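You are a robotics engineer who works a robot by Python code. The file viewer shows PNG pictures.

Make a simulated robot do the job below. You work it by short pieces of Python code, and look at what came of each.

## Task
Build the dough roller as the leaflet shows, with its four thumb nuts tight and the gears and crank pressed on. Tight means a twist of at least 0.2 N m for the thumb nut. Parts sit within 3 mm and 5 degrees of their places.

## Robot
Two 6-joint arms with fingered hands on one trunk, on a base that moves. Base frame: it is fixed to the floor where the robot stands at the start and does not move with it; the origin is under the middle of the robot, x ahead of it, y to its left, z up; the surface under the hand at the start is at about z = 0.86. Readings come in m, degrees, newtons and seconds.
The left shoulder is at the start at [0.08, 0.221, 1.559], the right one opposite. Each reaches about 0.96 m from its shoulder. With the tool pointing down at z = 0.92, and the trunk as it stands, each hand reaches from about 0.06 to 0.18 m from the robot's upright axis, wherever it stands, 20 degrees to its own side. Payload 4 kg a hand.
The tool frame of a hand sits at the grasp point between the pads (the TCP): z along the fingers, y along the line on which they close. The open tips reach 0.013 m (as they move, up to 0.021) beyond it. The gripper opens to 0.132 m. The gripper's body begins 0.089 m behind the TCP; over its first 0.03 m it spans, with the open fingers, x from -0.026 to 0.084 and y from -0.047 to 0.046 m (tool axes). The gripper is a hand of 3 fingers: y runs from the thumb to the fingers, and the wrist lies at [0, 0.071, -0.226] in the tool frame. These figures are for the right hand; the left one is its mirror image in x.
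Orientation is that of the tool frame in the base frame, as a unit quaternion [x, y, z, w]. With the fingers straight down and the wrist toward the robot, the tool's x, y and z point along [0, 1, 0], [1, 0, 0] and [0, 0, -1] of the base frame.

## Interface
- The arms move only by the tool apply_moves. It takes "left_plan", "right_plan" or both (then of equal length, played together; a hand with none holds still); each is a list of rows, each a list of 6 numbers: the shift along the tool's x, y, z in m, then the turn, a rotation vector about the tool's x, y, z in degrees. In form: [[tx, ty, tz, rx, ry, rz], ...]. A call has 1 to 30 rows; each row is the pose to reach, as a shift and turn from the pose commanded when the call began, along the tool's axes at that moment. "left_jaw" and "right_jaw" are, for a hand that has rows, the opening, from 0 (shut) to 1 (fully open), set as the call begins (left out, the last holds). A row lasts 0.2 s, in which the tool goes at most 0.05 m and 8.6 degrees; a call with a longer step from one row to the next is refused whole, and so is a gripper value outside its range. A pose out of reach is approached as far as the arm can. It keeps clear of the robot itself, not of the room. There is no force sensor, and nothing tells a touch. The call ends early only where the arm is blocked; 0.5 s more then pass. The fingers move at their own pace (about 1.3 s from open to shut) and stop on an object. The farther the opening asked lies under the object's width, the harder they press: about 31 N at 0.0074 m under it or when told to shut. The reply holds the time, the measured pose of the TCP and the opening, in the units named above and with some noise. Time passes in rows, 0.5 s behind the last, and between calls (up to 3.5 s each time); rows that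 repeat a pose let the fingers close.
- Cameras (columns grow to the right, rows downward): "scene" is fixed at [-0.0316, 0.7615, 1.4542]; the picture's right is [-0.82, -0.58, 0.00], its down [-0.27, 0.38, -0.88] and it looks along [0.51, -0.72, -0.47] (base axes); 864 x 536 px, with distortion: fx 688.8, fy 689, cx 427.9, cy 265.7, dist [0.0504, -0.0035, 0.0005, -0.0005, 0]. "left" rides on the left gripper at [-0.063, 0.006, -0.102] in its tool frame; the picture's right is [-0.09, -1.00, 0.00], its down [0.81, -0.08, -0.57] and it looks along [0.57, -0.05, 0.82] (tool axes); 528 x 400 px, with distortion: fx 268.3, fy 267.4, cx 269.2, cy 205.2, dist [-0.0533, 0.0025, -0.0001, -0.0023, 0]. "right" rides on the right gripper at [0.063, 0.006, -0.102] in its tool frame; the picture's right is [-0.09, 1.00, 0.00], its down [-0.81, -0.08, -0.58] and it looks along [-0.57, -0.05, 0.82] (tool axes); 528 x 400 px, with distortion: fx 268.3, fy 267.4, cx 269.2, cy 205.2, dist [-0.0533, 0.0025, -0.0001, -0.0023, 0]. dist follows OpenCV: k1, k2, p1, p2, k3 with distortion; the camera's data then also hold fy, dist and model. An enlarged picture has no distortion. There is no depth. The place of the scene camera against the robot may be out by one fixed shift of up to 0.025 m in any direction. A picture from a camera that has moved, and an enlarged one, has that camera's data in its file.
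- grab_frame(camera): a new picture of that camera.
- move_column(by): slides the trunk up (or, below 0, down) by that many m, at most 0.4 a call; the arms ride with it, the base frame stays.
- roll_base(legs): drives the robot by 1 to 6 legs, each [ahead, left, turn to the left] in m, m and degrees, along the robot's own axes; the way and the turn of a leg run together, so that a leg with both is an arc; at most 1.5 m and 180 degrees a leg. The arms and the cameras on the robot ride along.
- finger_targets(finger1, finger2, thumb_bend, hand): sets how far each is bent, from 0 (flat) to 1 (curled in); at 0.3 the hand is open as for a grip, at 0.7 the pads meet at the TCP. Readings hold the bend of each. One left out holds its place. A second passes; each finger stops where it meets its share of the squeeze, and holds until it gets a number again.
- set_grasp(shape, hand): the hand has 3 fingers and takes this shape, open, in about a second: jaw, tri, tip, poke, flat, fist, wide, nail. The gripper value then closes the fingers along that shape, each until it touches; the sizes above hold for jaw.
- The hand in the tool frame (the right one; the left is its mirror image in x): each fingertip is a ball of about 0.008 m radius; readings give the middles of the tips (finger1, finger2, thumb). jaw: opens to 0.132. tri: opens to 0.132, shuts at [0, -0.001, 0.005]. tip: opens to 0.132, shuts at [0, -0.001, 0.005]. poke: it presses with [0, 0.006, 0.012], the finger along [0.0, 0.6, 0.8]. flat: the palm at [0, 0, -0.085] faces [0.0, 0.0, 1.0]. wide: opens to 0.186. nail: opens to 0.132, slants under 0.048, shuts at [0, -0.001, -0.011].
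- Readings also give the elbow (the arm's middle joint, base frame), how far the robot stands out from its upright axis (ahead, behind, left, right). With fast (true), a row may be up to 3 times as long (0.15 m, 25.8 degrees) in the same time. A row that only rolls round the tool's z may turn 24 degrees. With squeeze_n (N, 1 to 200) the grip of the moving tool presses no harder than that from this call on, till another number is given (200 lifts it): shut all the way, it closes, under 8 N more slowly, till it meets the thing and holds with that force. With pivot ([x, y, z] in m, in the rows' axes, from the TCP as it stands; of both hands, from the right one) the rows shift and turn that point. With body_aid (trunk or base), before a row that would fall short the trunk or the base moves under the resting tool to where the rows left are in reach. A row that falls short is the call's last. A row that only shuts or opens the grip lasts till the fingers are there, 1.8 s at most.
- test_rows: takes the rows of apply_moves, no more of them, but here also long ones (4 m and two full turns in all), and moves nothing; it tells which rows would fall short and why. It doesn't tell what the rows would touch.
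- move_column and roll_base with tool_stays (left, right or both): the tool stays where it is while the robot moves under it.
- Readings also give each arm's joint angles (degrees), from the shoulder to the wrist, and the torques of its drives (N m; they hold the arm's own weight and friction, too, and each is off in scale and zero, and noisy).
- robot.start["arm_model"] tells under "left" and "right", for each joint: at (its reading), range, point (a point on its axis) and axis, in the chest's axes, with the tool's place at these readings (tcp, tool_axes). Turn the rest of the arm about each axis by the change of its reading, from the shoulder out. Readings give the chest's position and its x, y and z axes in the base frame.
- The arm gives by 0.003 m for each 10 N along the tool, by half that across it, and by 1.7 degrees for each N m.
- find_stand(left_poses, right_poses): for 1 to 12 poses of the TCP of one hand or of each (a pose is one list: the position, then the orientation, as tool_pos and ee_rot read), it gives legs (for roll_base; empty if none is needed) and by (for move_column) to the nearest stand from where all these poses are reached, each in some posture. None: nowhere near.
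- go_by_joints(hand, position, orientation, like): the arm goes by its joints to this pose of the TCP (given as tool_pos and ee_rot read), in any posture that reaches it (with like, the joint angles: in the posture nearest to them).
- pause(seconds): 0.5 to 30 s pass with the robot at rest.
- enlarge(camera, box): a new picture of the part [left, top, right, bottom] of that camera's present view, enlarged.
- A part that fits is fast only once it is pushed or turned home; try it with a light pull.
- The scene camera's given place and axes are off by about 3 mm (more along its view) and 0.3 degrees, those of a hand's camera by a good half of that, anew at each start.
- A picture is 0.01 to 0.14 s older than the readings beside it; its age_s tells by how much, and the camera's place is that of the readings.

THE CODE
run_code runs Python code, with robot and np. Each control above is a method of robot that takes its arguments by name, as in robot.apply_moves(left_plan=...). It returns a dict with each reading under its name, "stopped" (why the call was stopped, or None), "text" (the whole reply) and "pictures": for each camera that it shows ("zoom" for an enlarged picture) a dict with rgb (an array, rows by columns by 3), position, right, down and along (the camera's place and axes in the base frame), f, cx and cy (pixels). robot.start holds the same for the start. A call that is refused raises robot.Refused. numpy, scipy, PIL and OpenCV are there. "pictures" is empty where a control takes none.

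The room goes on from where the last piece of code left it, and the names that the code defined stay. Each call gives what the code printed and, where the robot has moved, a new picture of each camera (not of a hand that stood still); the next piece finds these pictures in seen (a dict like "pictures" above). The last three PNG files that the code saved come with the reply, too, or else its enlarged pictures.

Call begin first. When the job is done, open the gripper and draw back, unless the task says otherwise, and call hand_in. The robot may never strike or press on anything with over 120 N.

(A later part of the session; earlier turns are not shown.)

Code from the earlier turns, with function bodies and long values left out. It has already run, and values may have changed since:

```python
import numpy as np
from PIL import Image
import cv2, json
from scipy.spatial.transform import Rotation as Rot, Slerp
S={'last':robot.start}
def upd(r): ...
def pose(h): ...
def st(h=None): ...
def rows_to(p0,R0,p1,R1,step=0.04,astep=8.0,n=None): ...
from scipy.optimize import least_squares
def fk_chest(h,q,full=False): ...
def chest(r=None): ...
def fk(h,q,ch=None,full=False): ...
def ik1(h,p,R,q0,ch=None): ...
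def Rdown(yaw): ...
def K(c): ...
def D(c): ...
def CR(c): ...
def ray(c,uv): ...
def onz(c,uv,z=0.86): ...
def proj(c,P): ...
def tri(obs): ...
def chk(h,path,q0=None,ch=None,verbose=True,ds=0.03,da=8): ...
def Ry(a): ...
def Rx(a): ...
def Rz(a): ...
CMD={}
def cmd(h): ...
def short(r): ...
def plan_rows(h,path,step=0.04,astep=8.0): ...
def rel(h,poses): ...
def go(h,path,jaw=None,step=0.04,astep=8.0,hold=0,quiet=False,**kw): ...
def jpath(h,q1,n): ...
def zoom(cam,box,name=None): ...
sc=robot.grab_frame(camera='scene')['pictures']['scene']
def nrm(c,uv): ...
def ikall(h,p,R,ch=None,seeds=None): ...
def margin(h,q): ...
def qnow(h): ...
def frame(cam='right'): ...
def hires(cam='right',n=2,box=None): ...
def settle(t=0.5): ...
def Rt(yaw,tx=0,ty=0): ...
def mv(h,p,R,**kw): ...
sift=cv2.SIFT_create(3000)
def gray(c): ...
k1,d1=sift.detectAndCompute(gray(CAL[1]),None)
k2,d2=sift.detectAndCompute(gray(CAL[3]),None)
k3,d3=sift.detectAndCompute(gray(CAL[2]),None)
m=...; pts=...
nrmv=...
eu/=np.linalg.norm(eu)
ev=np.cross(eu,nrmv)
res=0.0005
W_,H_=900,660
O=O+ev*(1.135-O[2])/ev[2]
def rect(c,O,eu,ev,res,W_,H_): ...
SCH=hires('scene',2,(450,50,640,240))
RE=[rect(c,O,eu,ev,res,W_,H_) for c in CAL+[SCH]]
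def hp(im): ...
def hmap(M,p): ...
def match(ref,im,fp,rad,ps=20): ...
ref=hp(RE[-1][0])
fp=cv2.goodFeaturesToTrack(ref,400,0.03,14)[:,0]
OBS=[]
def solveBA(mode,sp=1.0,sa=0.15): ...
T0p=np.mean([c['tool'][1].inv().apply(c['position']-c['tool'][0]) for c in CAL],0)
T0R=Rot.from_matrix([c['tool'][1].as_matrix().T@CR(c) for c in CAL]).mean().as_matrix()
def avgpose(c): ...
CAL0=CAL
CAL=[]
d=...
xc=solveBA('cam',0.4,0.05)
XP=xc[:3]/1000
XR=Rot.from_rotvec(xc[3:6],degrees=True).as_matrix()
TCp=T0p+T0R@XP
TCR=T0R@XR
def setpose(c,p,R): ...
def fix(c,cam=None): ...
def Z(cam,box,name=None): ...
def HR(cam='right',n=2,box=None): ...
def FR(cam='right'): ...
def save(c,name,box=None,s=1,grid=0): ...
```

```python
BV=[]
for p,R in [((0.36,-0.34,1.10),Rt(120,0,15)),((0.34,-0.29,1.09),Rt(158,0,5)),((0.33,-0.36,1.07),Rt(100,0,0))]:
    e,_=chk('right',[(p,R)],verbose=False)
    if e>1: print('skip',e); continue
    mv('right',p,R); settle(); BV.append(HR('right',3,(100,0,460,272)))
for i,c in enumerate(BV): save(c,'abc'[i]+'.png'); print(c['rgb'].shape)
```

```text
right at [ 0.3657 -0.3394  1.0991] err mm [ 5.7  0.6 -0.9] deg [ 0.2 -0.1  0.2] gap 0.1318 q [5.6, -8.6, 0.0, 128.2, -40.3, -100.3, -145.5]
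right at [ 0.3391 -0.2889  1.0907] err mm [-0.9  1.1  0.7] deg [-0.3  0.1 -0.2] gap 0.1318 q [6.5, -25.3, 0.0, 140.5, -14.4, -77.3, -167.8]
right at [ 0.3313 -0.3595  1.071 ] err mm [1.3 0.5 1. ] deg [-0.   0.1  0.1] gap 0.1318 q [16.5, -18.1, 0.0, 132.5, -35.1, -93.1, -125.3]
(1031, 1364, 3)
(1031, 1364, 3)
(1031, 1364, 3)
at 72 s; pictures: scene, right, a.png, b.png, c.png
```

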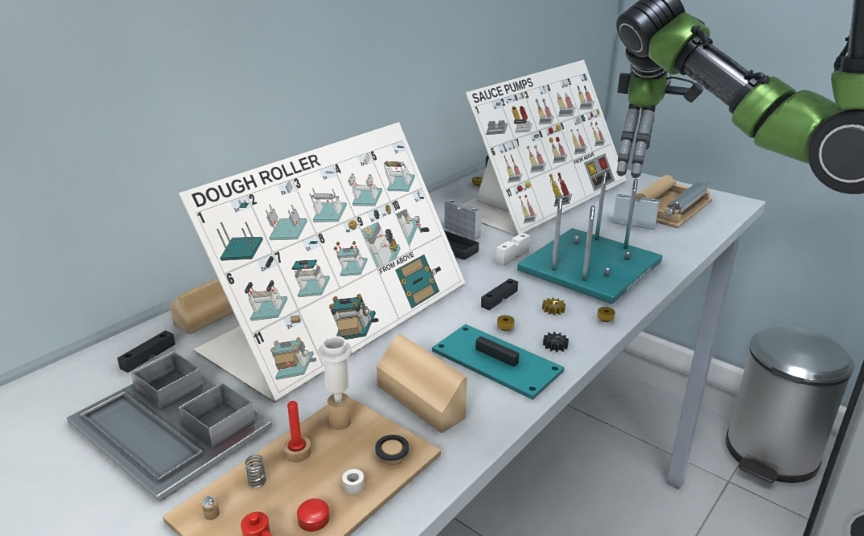

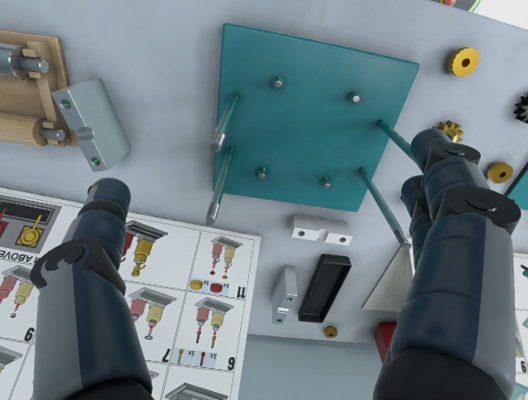

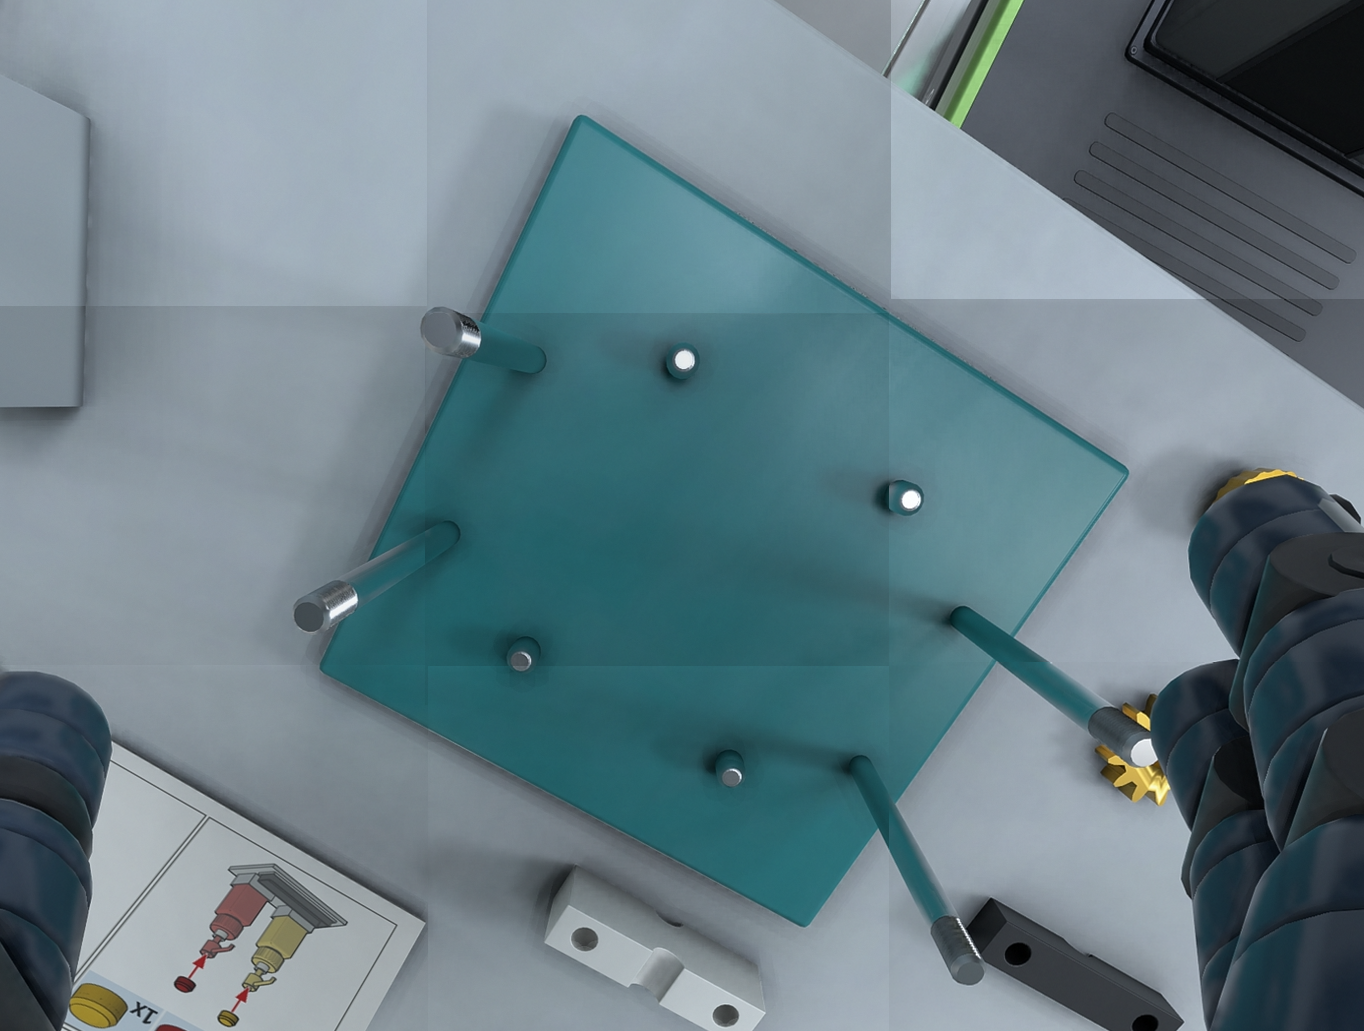

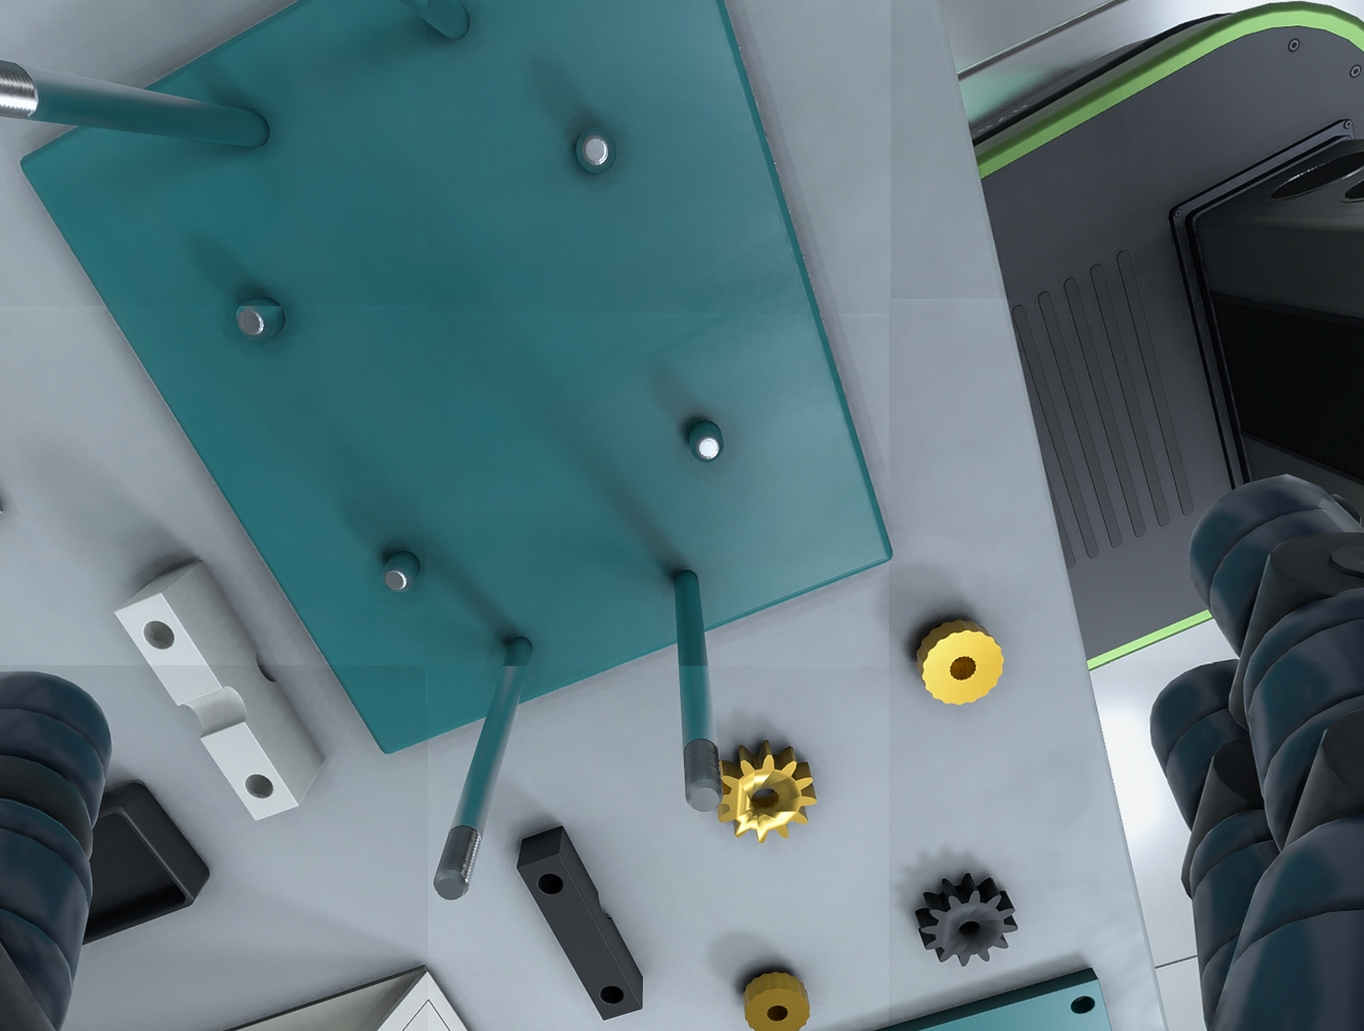

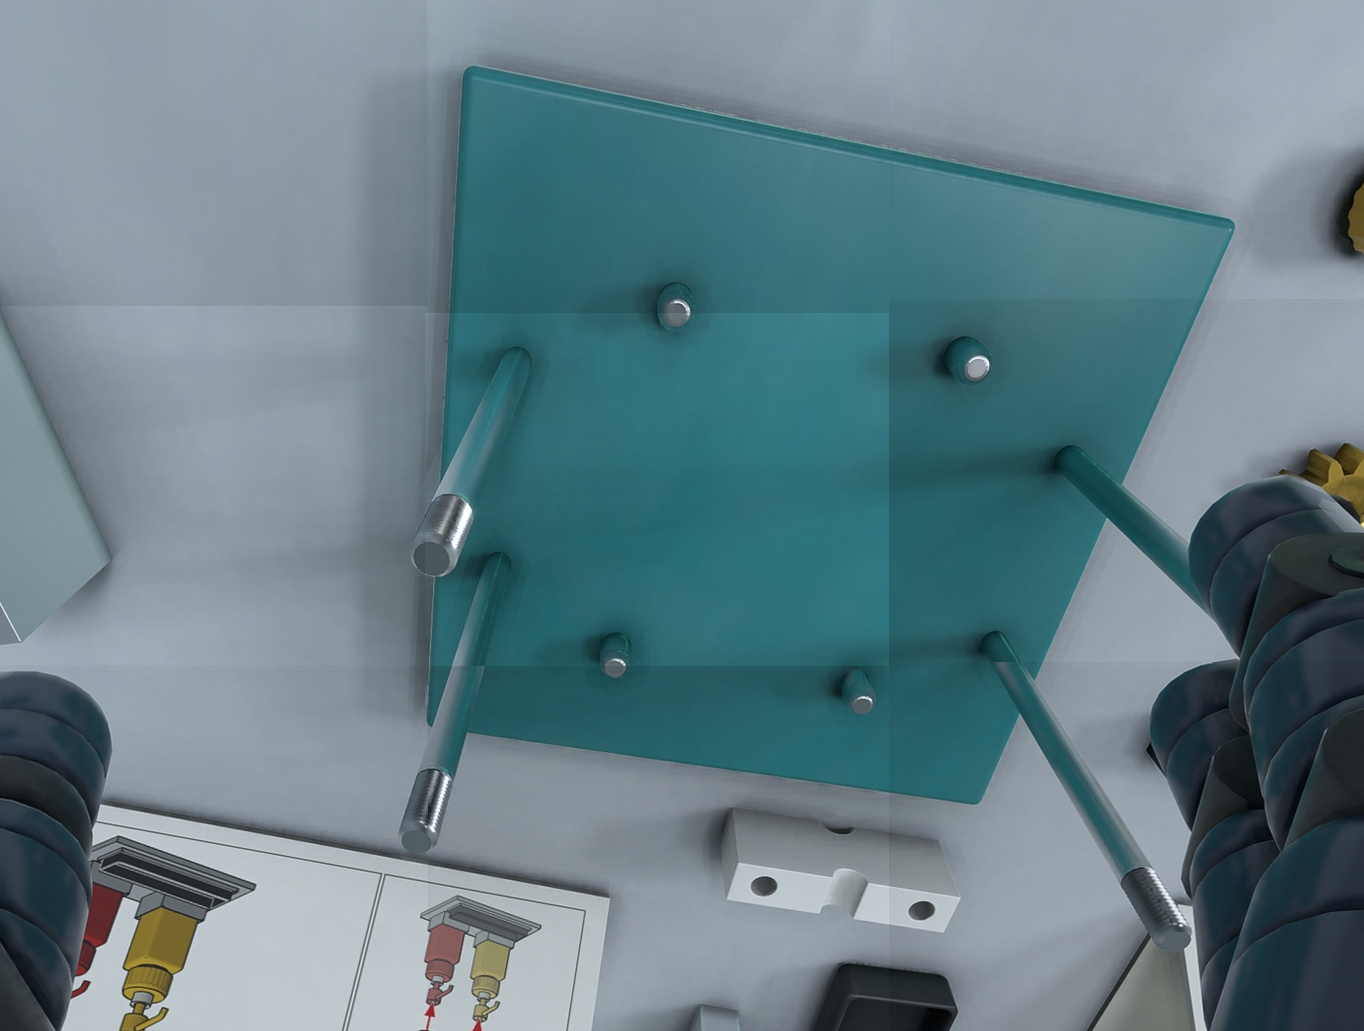

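```python
A,B,C=BV
F={'rFR':[(A,(439,329)),(C,(431,558))],'rBR':[(A,(309,616)),(C,(418,838))],'rFL':[(A,(1142,751)),(B,(704,798))],'rBL':[(A,(966,969)),(B,(451,886)),(C,(1174,936))],
'pFR':[(A,(684,360)),(B,(595,150)),(C,(677,314))],'pFL':[(A,(911,498)),(B,(708,447)),(C,(977,367))],'pBR':[(A,(521,661)),(B,(251,321)),(C,(615,666))],'pBL':[(A,(731,777)),(B,(395,580)),(C,(862,704))],
'cFR':[(A,(581,114)),(C,(466,66))],'cFL':[(A,(1129,471)),(B,(892,557)),(C,(1236,221))],'cBL':[(A,(806,927)),(B,(386,754)),(C,(977,804))],'cBR':[(A,(319,668)),(B,(19,162)),(C,(428,724))],
'spH1':[(A,(584,938)),(B,(159,635)),(C,(763,886))],'spH2':[(A,(726,1014)),(B,(259,786)),(C,(921,910))],'capH1':[(A,(1017,953)),(B,(550,884))]}
for k,o in F.items(): print(k,*tri(o))
SZ=Z('scene',[510,170,690,310],'a.png')
```

```text
rFR [ 0.3374 -0.3913  1.0146] [0.2, 0.2]
rBR [ 0.3973 -0.3961  1.0136] [0.3, 0.3]
rFL [ 0.3513 -0.228   1.0053] [0.6, 0.6]
rBL [ 0.4088 -0.2382  1.0147] [0.8, 1.0, 0.8]
pFR [ 0.3183 -0.3497  0.8963] [0.8, 1.0, 0.4]
pFL [ 0.3242 -0.2717  0.8971] [0.7, 1.0, 0.5]
pBR [ 0.4211 -0.3583  0.893 ] [0.9, 1.2, 0.6]
pBL [ 0.4274 -0.2794  0.8941] [0.9, 1.2, 0.6]
cFR [ 0.2718 -0.4047  0.8732] [0.0, 0.0]
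cFL [ 0.2878 -0.21    0.8787] [0.9, 1.2, 0.9]
cBL [ 0.4723 -0.2253  0.88  ] [1.0, 1.3, 0.3]
cBR [ 0.4577 -0.42    0.8771] [0.7, 0.9, 0.6]
spH1 [ 0.5031 -0.2993  0.8965] [0.8, 1.0, 0.4]
spH2 [ 0.5089 -0.2408  0.8972] [0.8, 1.0, 0.4]
capH1 [ 0.4526 -0.1441  0.8695] [0.7, 0.7]
at 72 s; pictures: a.png
```

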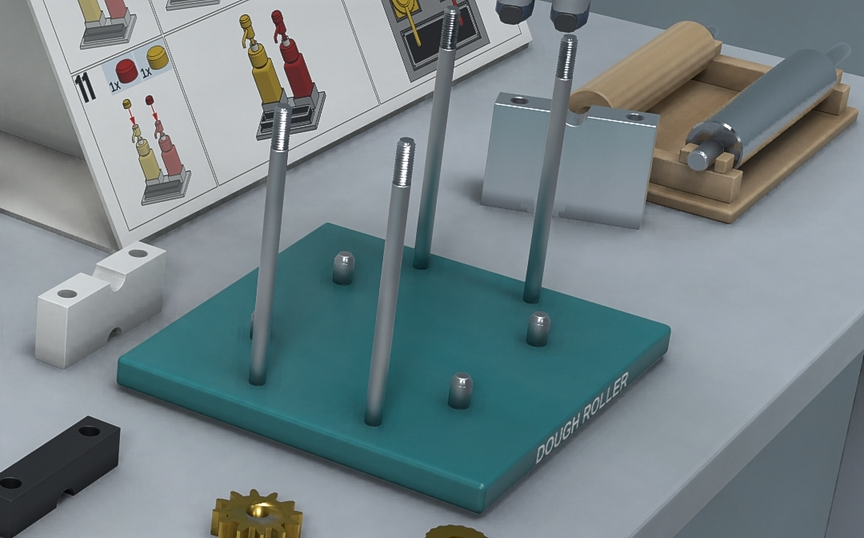

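```python
for k,uv in dict(rBL=(283,102),rFL=(406,140),rBR=(452,8),rFR=(569,36),pBR=(344,254),pFR=(539,314),pFL=(461,375)).items(): F[k].append((SZ,uv))
def fitpts(model,x0,F,prior=None,sig=1.5,show=True,free_cam=True):
    cams=[]
    for o in F.values():
        for c,_ in o:
            if not any(c is d for d in cams): cams.append(c)
    n=len(x0); x0=np.array(x0,float)
    def getc(x,i):
        c=cams[i]; d=x[n+6*i:n+6*i+6]*free_cam
        return setpose(c,c['position']+d[:3]/1000,Rot.from_rotvec(d[3:],degrees=True).as_matrix()@CR(c))
    def f(x):
        Mo=model(x[:n]); r=[]; cs=[getc(x,i) for i in range(len(cams))]
        for k,o in F.items():
            if k not in Mo: continue
            for c,uv in o:
                i=[j for j,d in enumerate(cams) if d is c][0]
                r.append((proj(cs[i],Mo[k])[0]-uv)/sig)
        for i,c in enumerate(cams):
            s=[0.8,0.8,0.8,.03,.03,.03] if c.get('cam')=='scene' else [.4,.4,.4,.05,.05,.05]
            r.append(x[n+6*i:n+6*i+6]/s)
        if prior is not None: r.append((x[:n]-x0)/prior)
        return np.concatenate(r)
    s=least_squares(f,np.r_[x0,np.zeros(6*len(cams))],x_scale='jac')
    sd=np.sqrt(np.diag(np.linalg.pinv(s.jac.T@s.jac)))[:n]
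    m_=2*sum(len(o) for k,o in F.items() if k in model(x0))
    if show: print('fit',s.x[:n].round(2),'\n sd',sd.round(2),'rms px',(np.sqrt(np.mean(s.fun[:m_]**2))*sig).round(2),'cam shifts',s.x[n:].reshape(-1,6)[:,:3].round(1).tolist())
    return s.x[:n]
def basemodel(x):
    cx,cy,yaw,rx,ry,rz,px,py,pz,bx,by,bz=x; R=Rz(yaw); M={}
    for a,sa in (('F',-1),('B',1)):
        for b,sb in (('L',1),('R',-1)):
            for t,(u,v,w) in (('r',(rx,ry,rz)),('p',(px,py,pz)),('c',(bx,by,bz))):
                M[t+a+b]=(np.array([cx,cy,0])+R.apply([sa*u,sb*v,w]))/1000
    return M
xb=fitpts(basemodel,[373,-315,-4.8,30,78,1014,52,40,894,93,98,876],F)
for k,uv in dict(h1=(67,293),h2=(137,253)).items(): print(tri([(SZ,uv)]+F['spH2' if k=='h1' else 'spH1']))
print(tri([(SZ,(90,431))]+F['capH1']))
P=basemodel(xb)['cFL']
for z in [0.85,0.855,0.86,0.865]: print(z,proj(SZ,[P[0],P[1],z]))
print(proj(SZ,P))
```

```text
fit [ 373.14 -314.62   -4.66   29.74   79.52 1014.39   51.76   39.77  892.32   93.73   98.5   875.77] 
 sd [0.34 0.28 0.05 0.14 0.27 0.61 0.19 0.17 0.87 0.34 0.37 1.13] rms px 0.95 cam shifts [[-0.4, -0.0, -0.0], [-0.1, -0.4, -0.3], [0.0, 0.0, -0.4], [0.5, 0.4, 0.4]]
(array([ 0.5112, -0.2395,  0.8938]), [0.1, 0.5, 1.2, 0.8])
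(array([ 0.5051, -0.2988,  0.8934]), [0.1, 0.4, 1.2, 0.8])
(array([ 0.4484, -0.1501,  0.8794]), [0.4, 1.0, 0.7])
0.85 [[475.3664 538.9028]]
0.855 [[476.7796 529.1052]]
0.86 [[478.1985 519.2676]]
0.865 [[479.6233 509.3898]]
[[482.7112 487.9816]]
at 72 s; pictures: none, as the robot has not moved
```

```python
xb=fitpts(basemodel,[373,-315,-4.8,30,80,1014,52,40,892,94,99,876],F,prior=np.array([50,50,5,.01,.01,10,.01,.01,5,2,2,3]))
BC=np.array([xb[0],xb[1],0])/1000; BY=xb[2]
def B2W(u,v,z): return BC+Rz(BY).apply([u/1000,v/1000,0])+[0,0,z/1000]
mv('right',(0.36,-0.08,1.06),Rdown(140))
def crop_at(P,half,cam='scene',asp=1.0):
    c0=fix(sc,'scene') if cam=='scene' else FR(cam)
    u,v=proj(c0,P)[0]; return Z(cam,[u-half*864/536,v-half,u+half*864/536,v+half] if cam=='scene' else [u-half*1.32,v-half,u+half*1.32,v+half])
ims=[]
def snap():
    p,R=pose('right'); c=crop_at(p+[0,0,0.075],85); ims.append(c['rgb'][:,272:592]); print(S['last']['right_finger_gap'],S['last']['right_fingertips'],S['last']['right_bend'])
def jaw(h,v,n=1,**kw):
    r=upd(robot.apply_moves(**{h+'_plan':[[0]*6]*n,h+'_jaw':float(v)},**kw)); return r[h+'_finger_gap']
jaw('right',0.5); snap(); jaw('right',0.15); snap()
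upd(robot.set_grasp(shape='tip',hand='right')); jaw('right',0.15); snap()
upd(robot.set_grasp(shape='nail',hand='right')); jaw('right',0.15); snap()
upd(robot.set_grasp(shape='tri',hand='right')); jaw('right',0.15); snap()
upd(robot.set_grasp(shape='jaw',hand='right')); jaw('right',0.3)
Image.fromarray(np.hstack(ims)).save('a.png')
```

```text
fit [ 373.54 -314.47   -4.66   30.     80.   1013.4    52.     40.    890.98   94.21   98.99  874.24] 
 sd [0.27 0.27 0.05 0.01 0.01 0.31 0.01 0.01 0.46 0.21 0.23 0.7 ] rms px 0.97 cam shifts [[-0.3, -0.0, 0.1], [-0.3, -0.5, -0.3], [0.1, 0.5, -0.9], [0.5, 0.5, 0.5]]
right at [ 0.3577 -0.0804  1.057 ] err mm [-2.3 -0.4 -3. ] deg [0.1 0.2 0.2] gap 0.1318 q [-39.9, -12.1, 0.0, 125.4, -40.1, -101.3, -112.8]
0.0657 [[0.0117, 0.0401, 0.0045], [-0.0116, 0.0397, 0.0054], [0.0004, -0.0427, 0.0037]] [0.5, 0.5, 0.5]
0.0207 [[0.0117, 0.017, 0.0048], [-0.012, 0.017, 0.0054], [-0.0008, -0.0184, 0.0038]] [0.65, 0.65, 0.64]
0.0185 [[0.0127, 0.0179, 0.0057], [-0.0116, 0.0178, 0.0044], [0.0007, -0.0182, 0.0038]] [0.64, 0.64, 0.65]
0.0186 [[0.0124, 0.0157, -0.0119], [-0.0114, 0.0135, -0.0116], [-0.0005, -0.0154, -0.0144]] [0.71, 0.71, 0.5]
0.0203 [[0.0114, 0.0172, 0.0055], [-0.012, 0.0173, 0.0041], [-0.0002, -0.0184, 0.0042]] [0.64, 0.64, 0.64]
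at 91 s; pictures: scene, right, a.png
```

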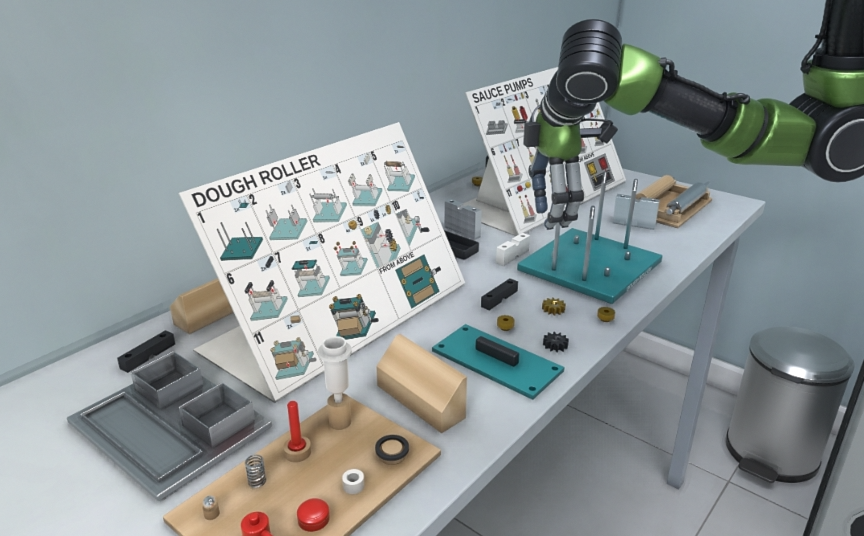

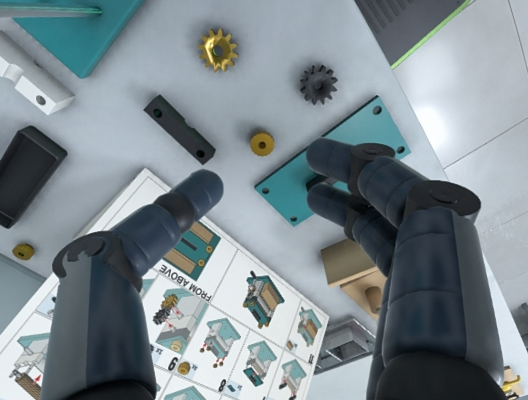

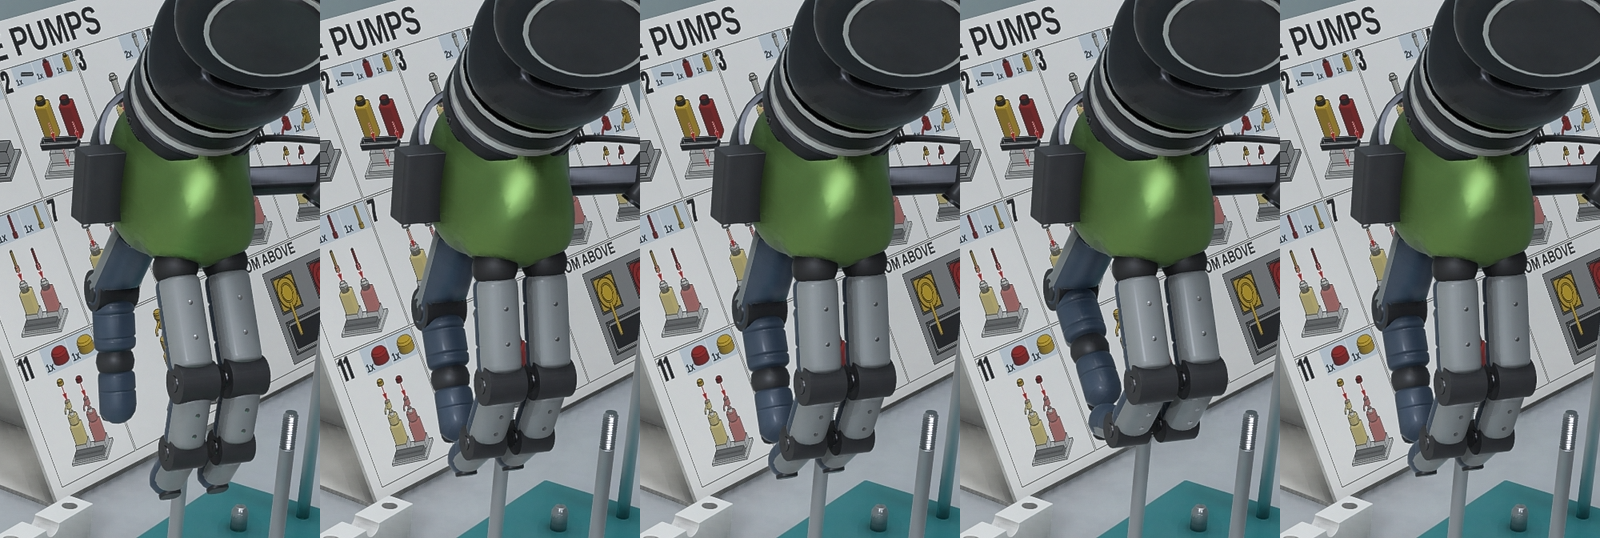

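```python
jaw('right',0.6)
W={}
for k,(p,R) in dict(a=((0.30,-0.60,1.06),Rt(100,0,5)),b=((0.28,-0.68,1.05),Rt(70,0,-5))).items():
    e,_=chk('right',[((0.36,-0.3,1.08),Rdown(120)),(p,R)] if k=='a' else [(p,R)])
    if e>1: print('skip',e); continue
    if k=='a': mv('right',(0.36,-0.3,1.08),Rdown(120))
    mv('right',p,R); settle(); W[k]=HR('right',2,(90,0,450,200)); save(W[k],k+'.png'); print(W[k]['rgb'].shape)
```

```text
[ 0.36 -0.3   1.08] q [   4.  -17.    0.  134.  -32.  -91. -132.] err 0.0 margin 13.0
   [ 0.3  -0.6   1.06] q [  53.    2.    0.  111.  -21.  -78. -157.] err 0.0 margin 14.0
right at [ 0.3608 -0.3011  1.079 ] err mm [ 0.8 -1.1 -1. ] deg [ 0.  -0.1 -0.2] gap 0.0779 q [4.8, -18.3, 0.0, 134.0, -31.8, -90.0, -132.0]
right at [ 0.3014 -0.6016  1.0641] err mm [ 1.4 -1.6  4.1] deg [-0.1 -0.1  0.1] gap 0.0781 q [53.7, 2.2, 0.0, 111.9, -20.3, -78.9, -158.1]
(523, 942, 3)
   [ 0.28 -0.68  1.05] q [  62.   10.    0.  100.  -26.  -79. -132.] err 0.0 margin 20.0
right at [ 0.2786 -0.6767  1.0485] err mm [-1.4  3.3 -1.5] deg [-0.2 -0.2 -0.3] gap 0.0781 q [62.1, 9.1, 0.0, 100.5, -26.1, -78.6, -131.9]
(523, 942, 3)
at 99 s; pictures: scene, right, a.png, b.png
```

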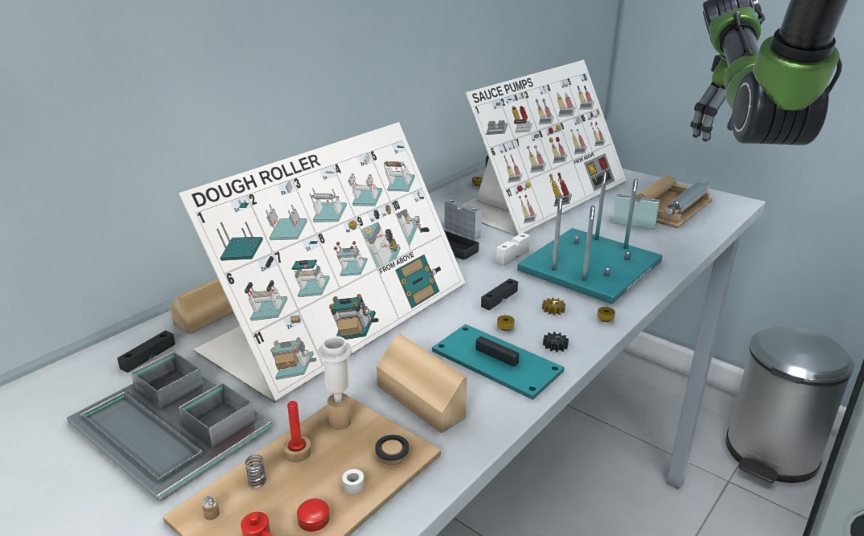

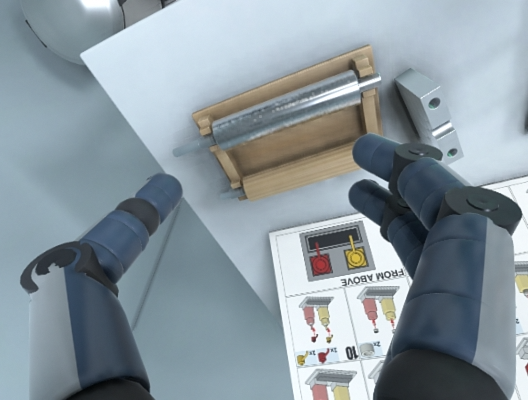

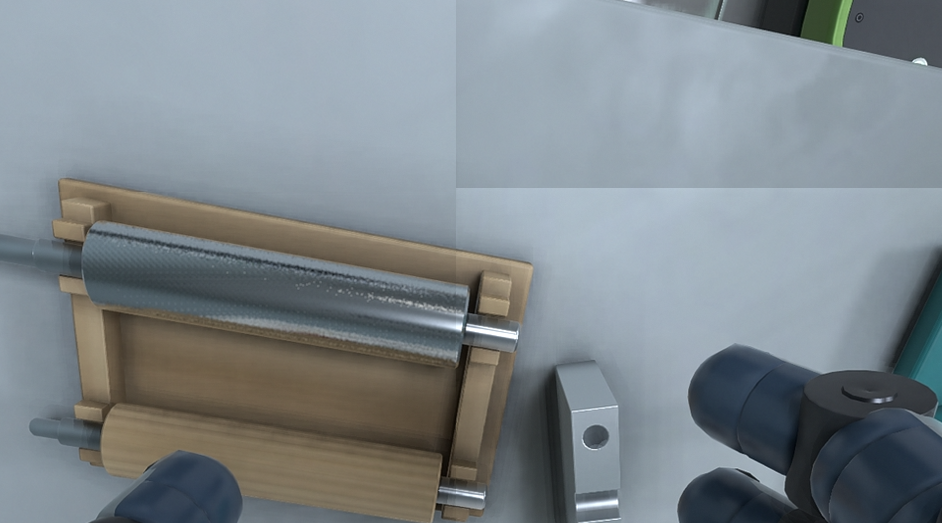

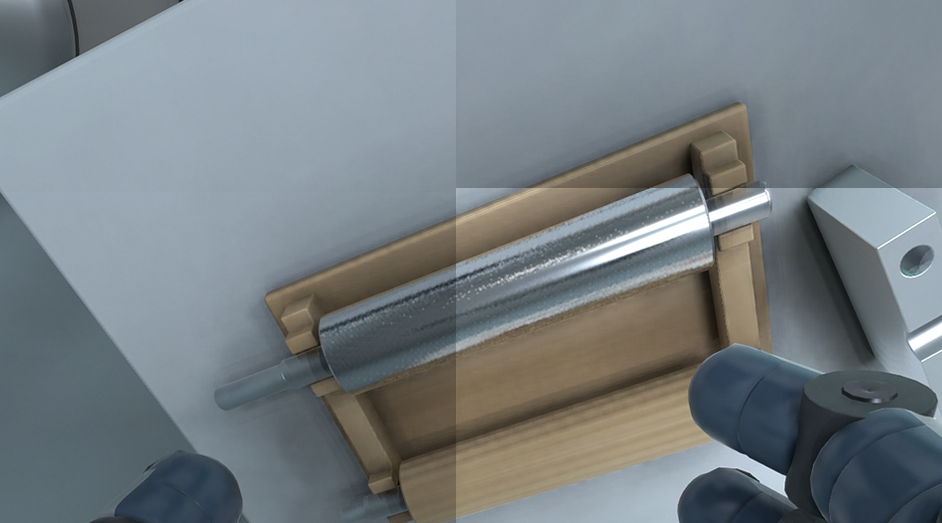

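```python
def blockmodel(x):
    cx,cy,yaw,L,T,zt,zb=x; R=Rz(yaw); M={}; c=np.array([cx,cy,0])
    for a,sa in (('F',-1),('B',1)):
        M['h'+a]=(c+R.apply([sa*30,0,zt]))/1000
        for b,sb in (('L',1),('R',-1)):
            M['t'+a+b]=(c+R.apply([sa*L/2,sb*T/2,zt]))/1000; M['b'+a+b]=(c+R.apply([sa*L/2,sb*T/2,zb]))/1000
    return M
a,b=W['a'],W['b']
F2={'tFR':[(a,(571,410)),(b,(877,248))],'tFL':[(a,(617,405)),(b,(935,208))],'bFR':[(a,(555,366)),(b,(807,197))],'bFL':[(a,(595,361)),(b,(851,165)),(SZ,(639,227))],
'hF':[(a,(595,437)),(b,(917,261)),(SZ,(636,117))],'hB':[(SZ,(521,100))],'bBL':[(SZ,(482,205))]}
xs2=fitpts(blockmodel,[370,-560,10,80,18,920,860],F2)
def draw(c,polys,col=(255,0,0),im=None,th=1):
    im=c['rgb'].copy() if im is None else im
    for P in polys:
        uv=proj(c,P)
        if np.abs(uv).max()<1e4: cv2.polylines(im,[np.int32(np.round(uv*16))],False,col,th,cv2.LINE_AA,4)
    return im
def circ(c,ax,r,n=32):
    ax=np.array(ax,float); ax/=np.linalg.norm(ax); u=np.cross(ax,[0.3,0.5,0.81]); u/=np.linalg.norm(u); v=np.cross(ax,u); t=np.linspace(0,2*np.pi,n+1)[:,None]
    return np.array(c)+r*(np.cos(t)*u+np.sin(t)*v)
def boxw(p,R,lo,hi):
    out=[]; g=lambda i,j,k: p+R.apply([(lo,hi)[i][0],(lo,hi)[j][1],(lo,hi)[k][2]])
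    for k in (0,1): out.append(np.array([g(0,0,k),g(1,0,k),g(1,1,k),g(0,1,k),g(0,0,k)]))
    for i in (0,1):
        for j in (0,1): out.append(np.array([g(i,j,0),g(i,j,1)]))
    return out
def blockw(p,R,L,T,Hh,hr=0.0045):  # p = centre of top face
    return boxw(p,R,(-L/2,-T/2,-Hh),(L/2,T/2,0))+[circ(p+R.apply([s*0.03,0,0]),R.apply([0,0,1]),hr) for s in (-1,1)]
w=blockw(np.array([xs2[0],xs2[1],xs2[5]])/1000,Rz(xs2[2]),xs2[3]/1000,xs2[4]/1000,(xs2[5]-xs2[6])/1000)
Image.fromarray(np.hstack([draw(a,w)[223:523,480:700],draw(b,w)[100:400,760:],draw(SZ,w)[:300,450:700]])).resize((1304,600),Image.BICUBIC).save('a.png')
```

```text
fit [ 373.43 -540.99   13.25   83.26   17.34  918.54  859.93] 
 sd [0.62 0.71 0.89 0.7  0.35 0.99 1.16] rms px 0.94 cam shifts [[-0.0, -0.3, -0.1], [0.0, 0.3, 0.1], [-0.1, 0.1, -0.3]]
at 99 s; pictures: a.png
```

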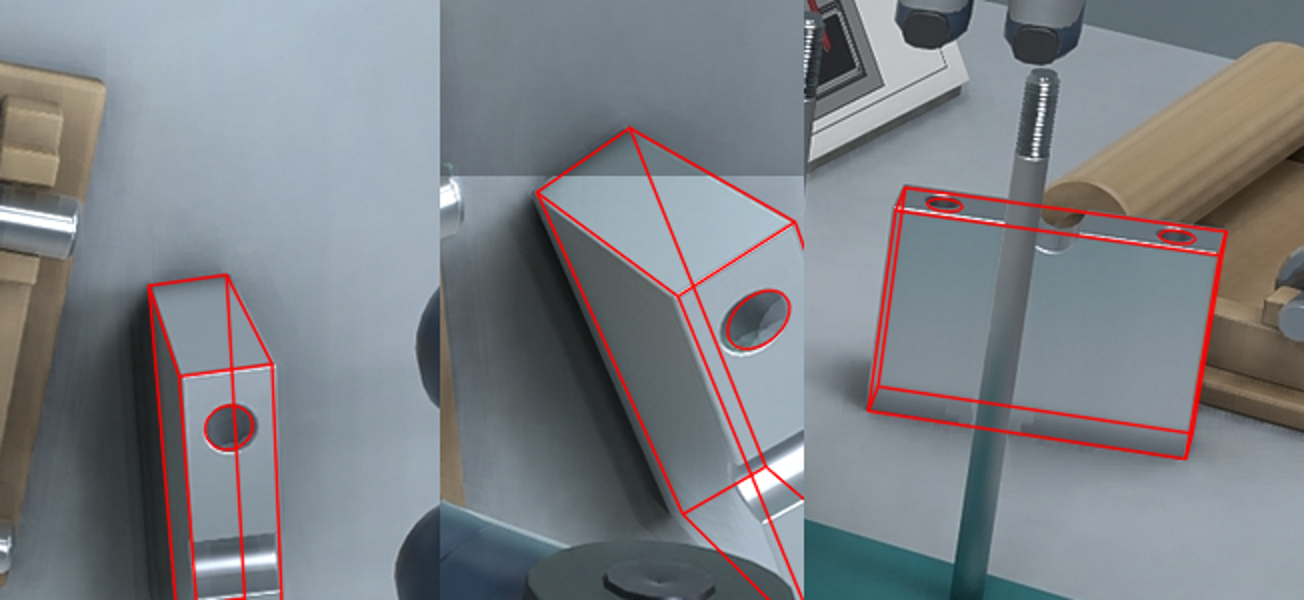

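```python
VAR={}
def meas(h):
    if h!='right': return pose(h)
    c=robot.grab_frame(camera='right')['pictures']['right']; c['tool']=pose('right')
    p,R=avgpose(c); Rt_=R@T0R.T; return p-Rt_@T0p,Rot.from_matrix(Rt_)
def fuse(h,dist,ang):
    v=VAR.get(h,9.)+(0.02*dist*1000)**2+(0.06*ang)**2+0.02
    g=v/(v+0.2); p,R=meas(h); p0,R0=cmd(h); g2=max(g,0.35)
    CMD[h]=(p0+g*(p-p0),Rot.from_rotvec(g2*(R*R0.inv()).as_rotvec())*R0); VAR[h]=v*(1-g)
    return (p-p0)*1000
def mvp(h,p,R,n=2,tol=0.4,atol=0.15,quiet=False,**kw):
    """free-air move with correction"""
    p=np.array(p,float)
    if h not in CMD: VAR[h]=9.
    for i in range(n+1):
        p0,R0=cmd(h); d=np.linalg.norm(p-p0); a=np.degrees((R0.inv()*R).magnitude())
        if i and d<tol/1000 and a<atol: break
        if not go(h,(p,R),quiet=True,hold=1,**kw): return False
        kw.pop('jaw',None)
        e=fuse(h,d,a)
    if not quiet: print(h,'est',CMD[h][0],'off mm',((CMD[h][0]-p)*1000).round(1),'last innov',e.round(1),'gap',S['last'][h+'_finger_gap'],'q',S['last'][h+'_joint angles'])
    return True
def handw(p,R,gap):
    return [circ(p+R.apply(t),R.apply([0,0,1]),0.008,16) for t in ([0.012,gap/2+0.008,0.005],[-0.012,gap/2+0.008,0.005],[0,-gap/2-0.008,0.004])]
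CMD.pop('right',None)
G=(np.array([0.3734,-0.541,0.912]),Rdown(103.25))
chk('right',[(G[0]+[0,0,0.05],G[1]),G])
mvp('right',G[0]+[0,0,0.04],G[1],jaw=0.28)
c=Z('right',[130,60,400,264]); 
w=blockw(np.array([0.3734,-0.541,0.919]),Rz(13.25),0.084,0.018,0.06)
Image.fromarray(draw(c,w)).save('a.png')
```

```text
[ 0.373 -0.541  0.962] q [  42.   -1.    0.   98.  -24.  -65. -141.] err 0.0 margin 31.0
   [ 0.373 -0.541  0.912] q [  42.   -1.    0.   90.  -26.  -57. -137.] err 0.0 margin 33.0
right est [ 0.3739 -0.5408  0.9524] off mm [0.5 0.2 0.4] last innov [1.2 0.6 0.9] gap 0.0355 q [42.6, -1.7, 0.0, 97.4, -23.7, -62.6, -141.0]
at 104 s; pictures: scene, right, a.png
```

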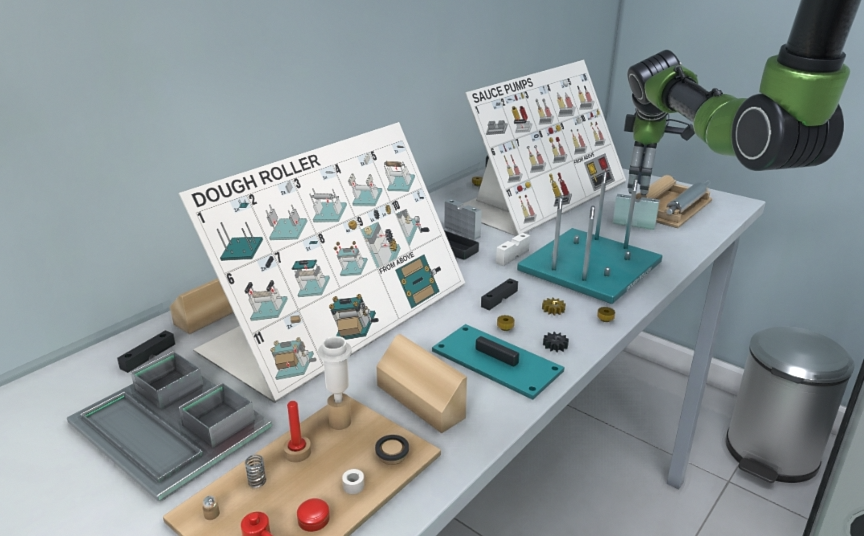

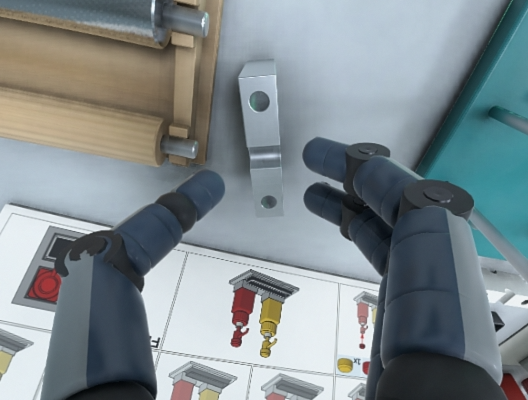

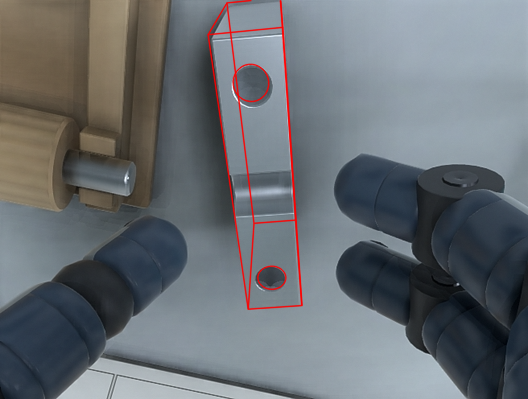

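```python
mvp('right',(0.3738,-0.541,0.9125),G[1],n=1,step=0.015)
print(jaw('right',0,n=1,squeeze_n=30)); settle(); print(S['last']['right_finger_gap'],S['last']['right_fingertips'])
c1=HR('right',2,(170,0,370,300))
go('right',(cmd('right')[0]+[0,0,0.03],cmd('right')[1]),step=0.008)
print(S['last']['right_fingertips'])
c2=HR('right',2,(170,0,370,300))
s1=crop_at([0.3738,-0.541,0.93],35)
print(c1['rgb'].shape)
Image.fromarray(np.hstack([c1['rgb'],c2['rgb']])).save('a.png'); save(s1,'b.png')
```

```text
right est [ 0.3737 -0.5404  0.9121] off mm [-0.1  0.6 -0.4] last innov [-0.1  1.3 -0.9] gap 0.0355 q [42.5, -1.1, 0.0, 90.0, -25.4, -56.7, -137.8]
0.0131
0.0131 [[0.0115, 0.0136, 0.005], [-0.0119, 0.0129, 0.0056], [0.0002, -0.016, 0.0025]]
right at [ 0.3743 -0.5403  0.9433] err mm [0.6 0.1 1.2] deg [ 0.1 -0.  -0. ] gap 0.0131 q [42.4, -1.6, 0.0, 95.8, -24.1, -61.6, -140.3]
[[0.0115, 0.0136, 0.005], [-0.0119, 0.0129, 0.0056], [0.0002, -0.016, 0.0025]]
(732, 488, 3)
at 109 s; pictures: scene, right, a.png, b.png
```

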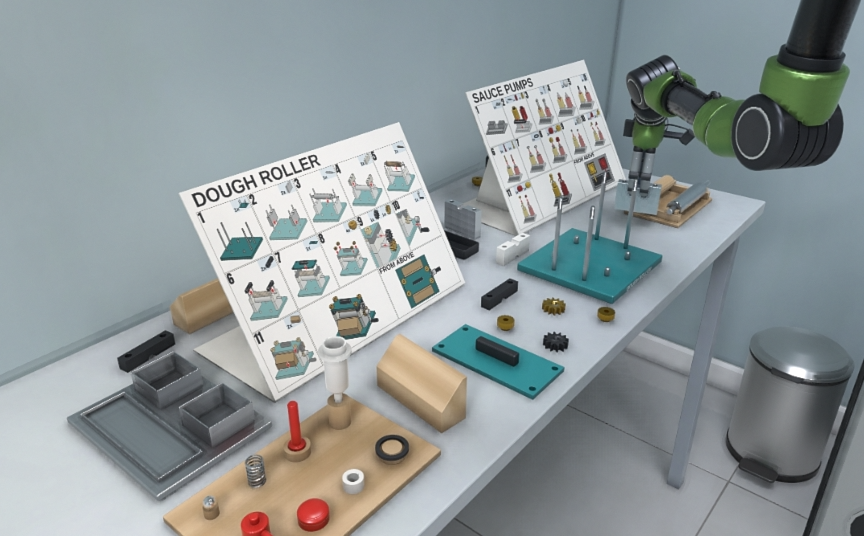

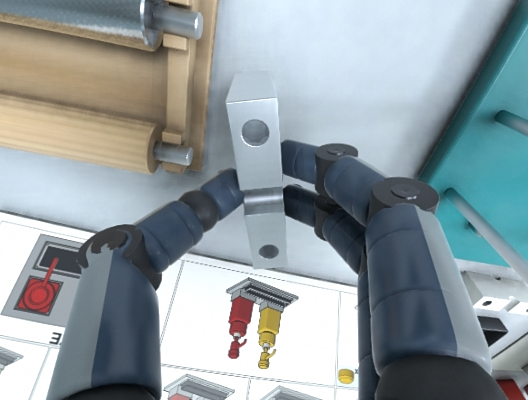

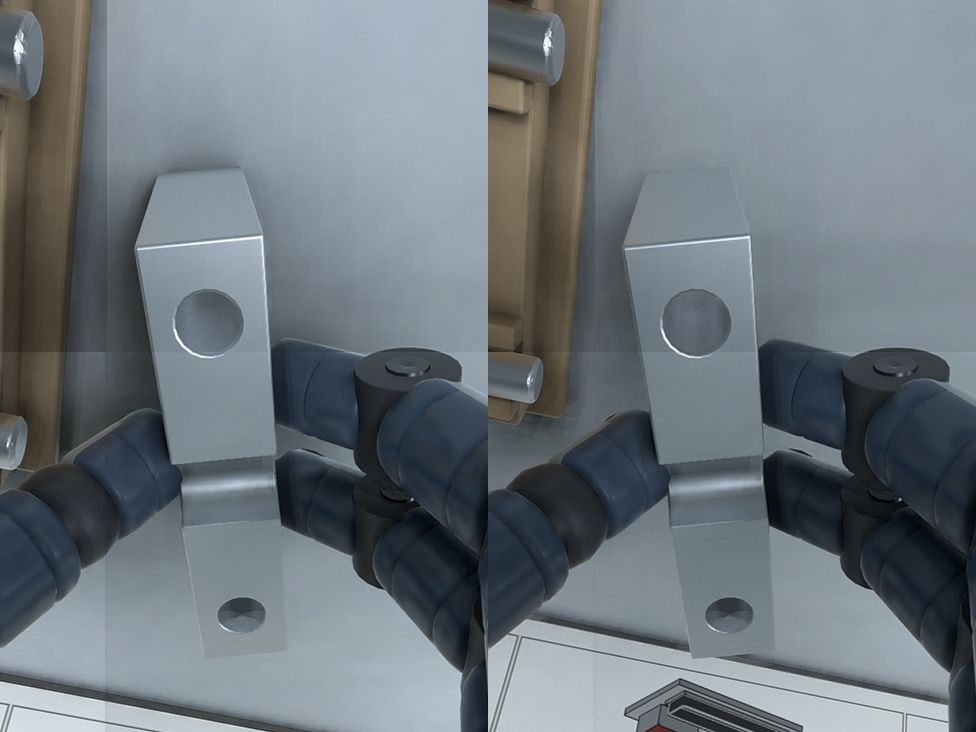

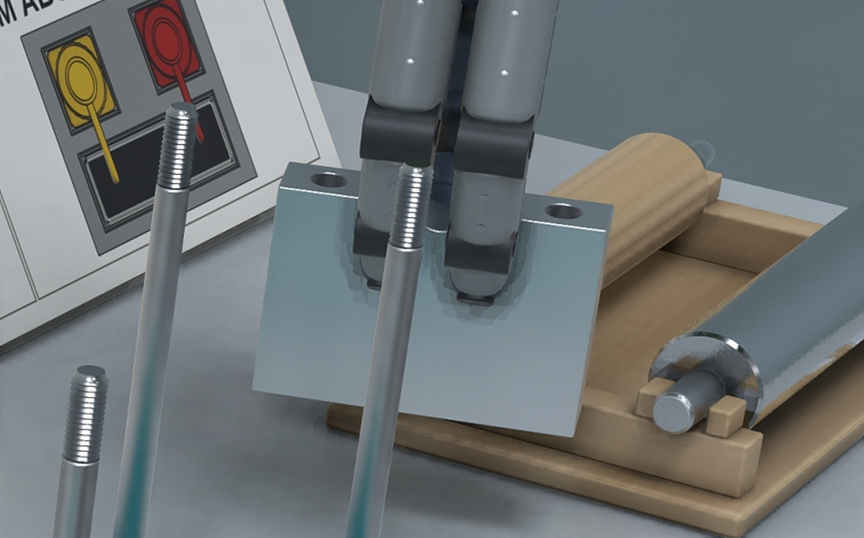

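```python
def block6(x,tool):
    # pose in the tool frame; block axes: x along length (toward camera = F), z up
    p,R=tool; Rb=R*Rot.from_rotvec(x[3:6],degrees=True); pb=p+R.apply(x[:3]/1000); L,T,Hh=x[6:9]; M={}
    for a,sa in (('F',1),('B',-1)):
        M['h'+a]=pb+Rb.apply([sa*0.03,0,0]); M['u'+a]=pb+Rb.apply([sa*0.03,0,Hh/1000])
        for b,sb in (('L',1),('R',-1)):
            M['t'+a+b]=pb+Rb.apply(np.array([sa*L/2,sb*T/2,0])/1000); M['b'+a+b]=pb+Rb.apply(np.array([sa*L/2,sb*T/2,Hh])/1000)
    return M
F3={'tFR':[(c2,(136,249)),(s1,(614,205))],'tFL':[(c2,(262,236)),(s1,(607,233))],'bFR':[(c2,(158,173))],'bFL':[(c2,(243,167)),(s1,(573,437))],
'tBR':[(c2,(205,658)),(s1,(289,163))],'tBL':[(c2,(286,651)),(s1,(277,190))],'hF':[(c2,(208,323)),(s1,(563,211))],'hB':[(c2,(241,615)),(s1,(328,180))],'bBL':[(s1,(253,390))]}
xh=fitpts(lambda x:block6(x,c2['tool']),[0,0,-7,0,0,0,84,18,60],F3)
F3h={k:[o for o in v if o[0] is c2] for k,v in F3.items()}
xh2=fitpts(lambda x:block6(x,c2['tool']),[0,0,-7,0,0,0,84,18,60],F3h,prior=np.array([9,9,9,9,9,9,1,1,.01]),free_cam=False)
```

```text
fit [-0.57 -0.33 -7.12  2.87  0.4   0.67 83.34 17.46 59.04] 
 sd [0.43 0.43 0.53 0.25 0.14 0.16 0.28 0.22 0.36] rms px 0.86 cam shifts [[0.0, 0.0, -0.0], [-0.1, -0.1, 0.1]]
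fit [-0.46 -0.34 -7.28  2.82  0.36  0.64 83.13 17.43 60.  ] 
 sd [0.36 0.12 0.59 0.24 0.19 0.16 0.52 0.23 0.01] rms px 0.8 cam shifts [[0.0, 0.0, 0.0]]
at 109 s; pictures: none, as the robot has not moved
```

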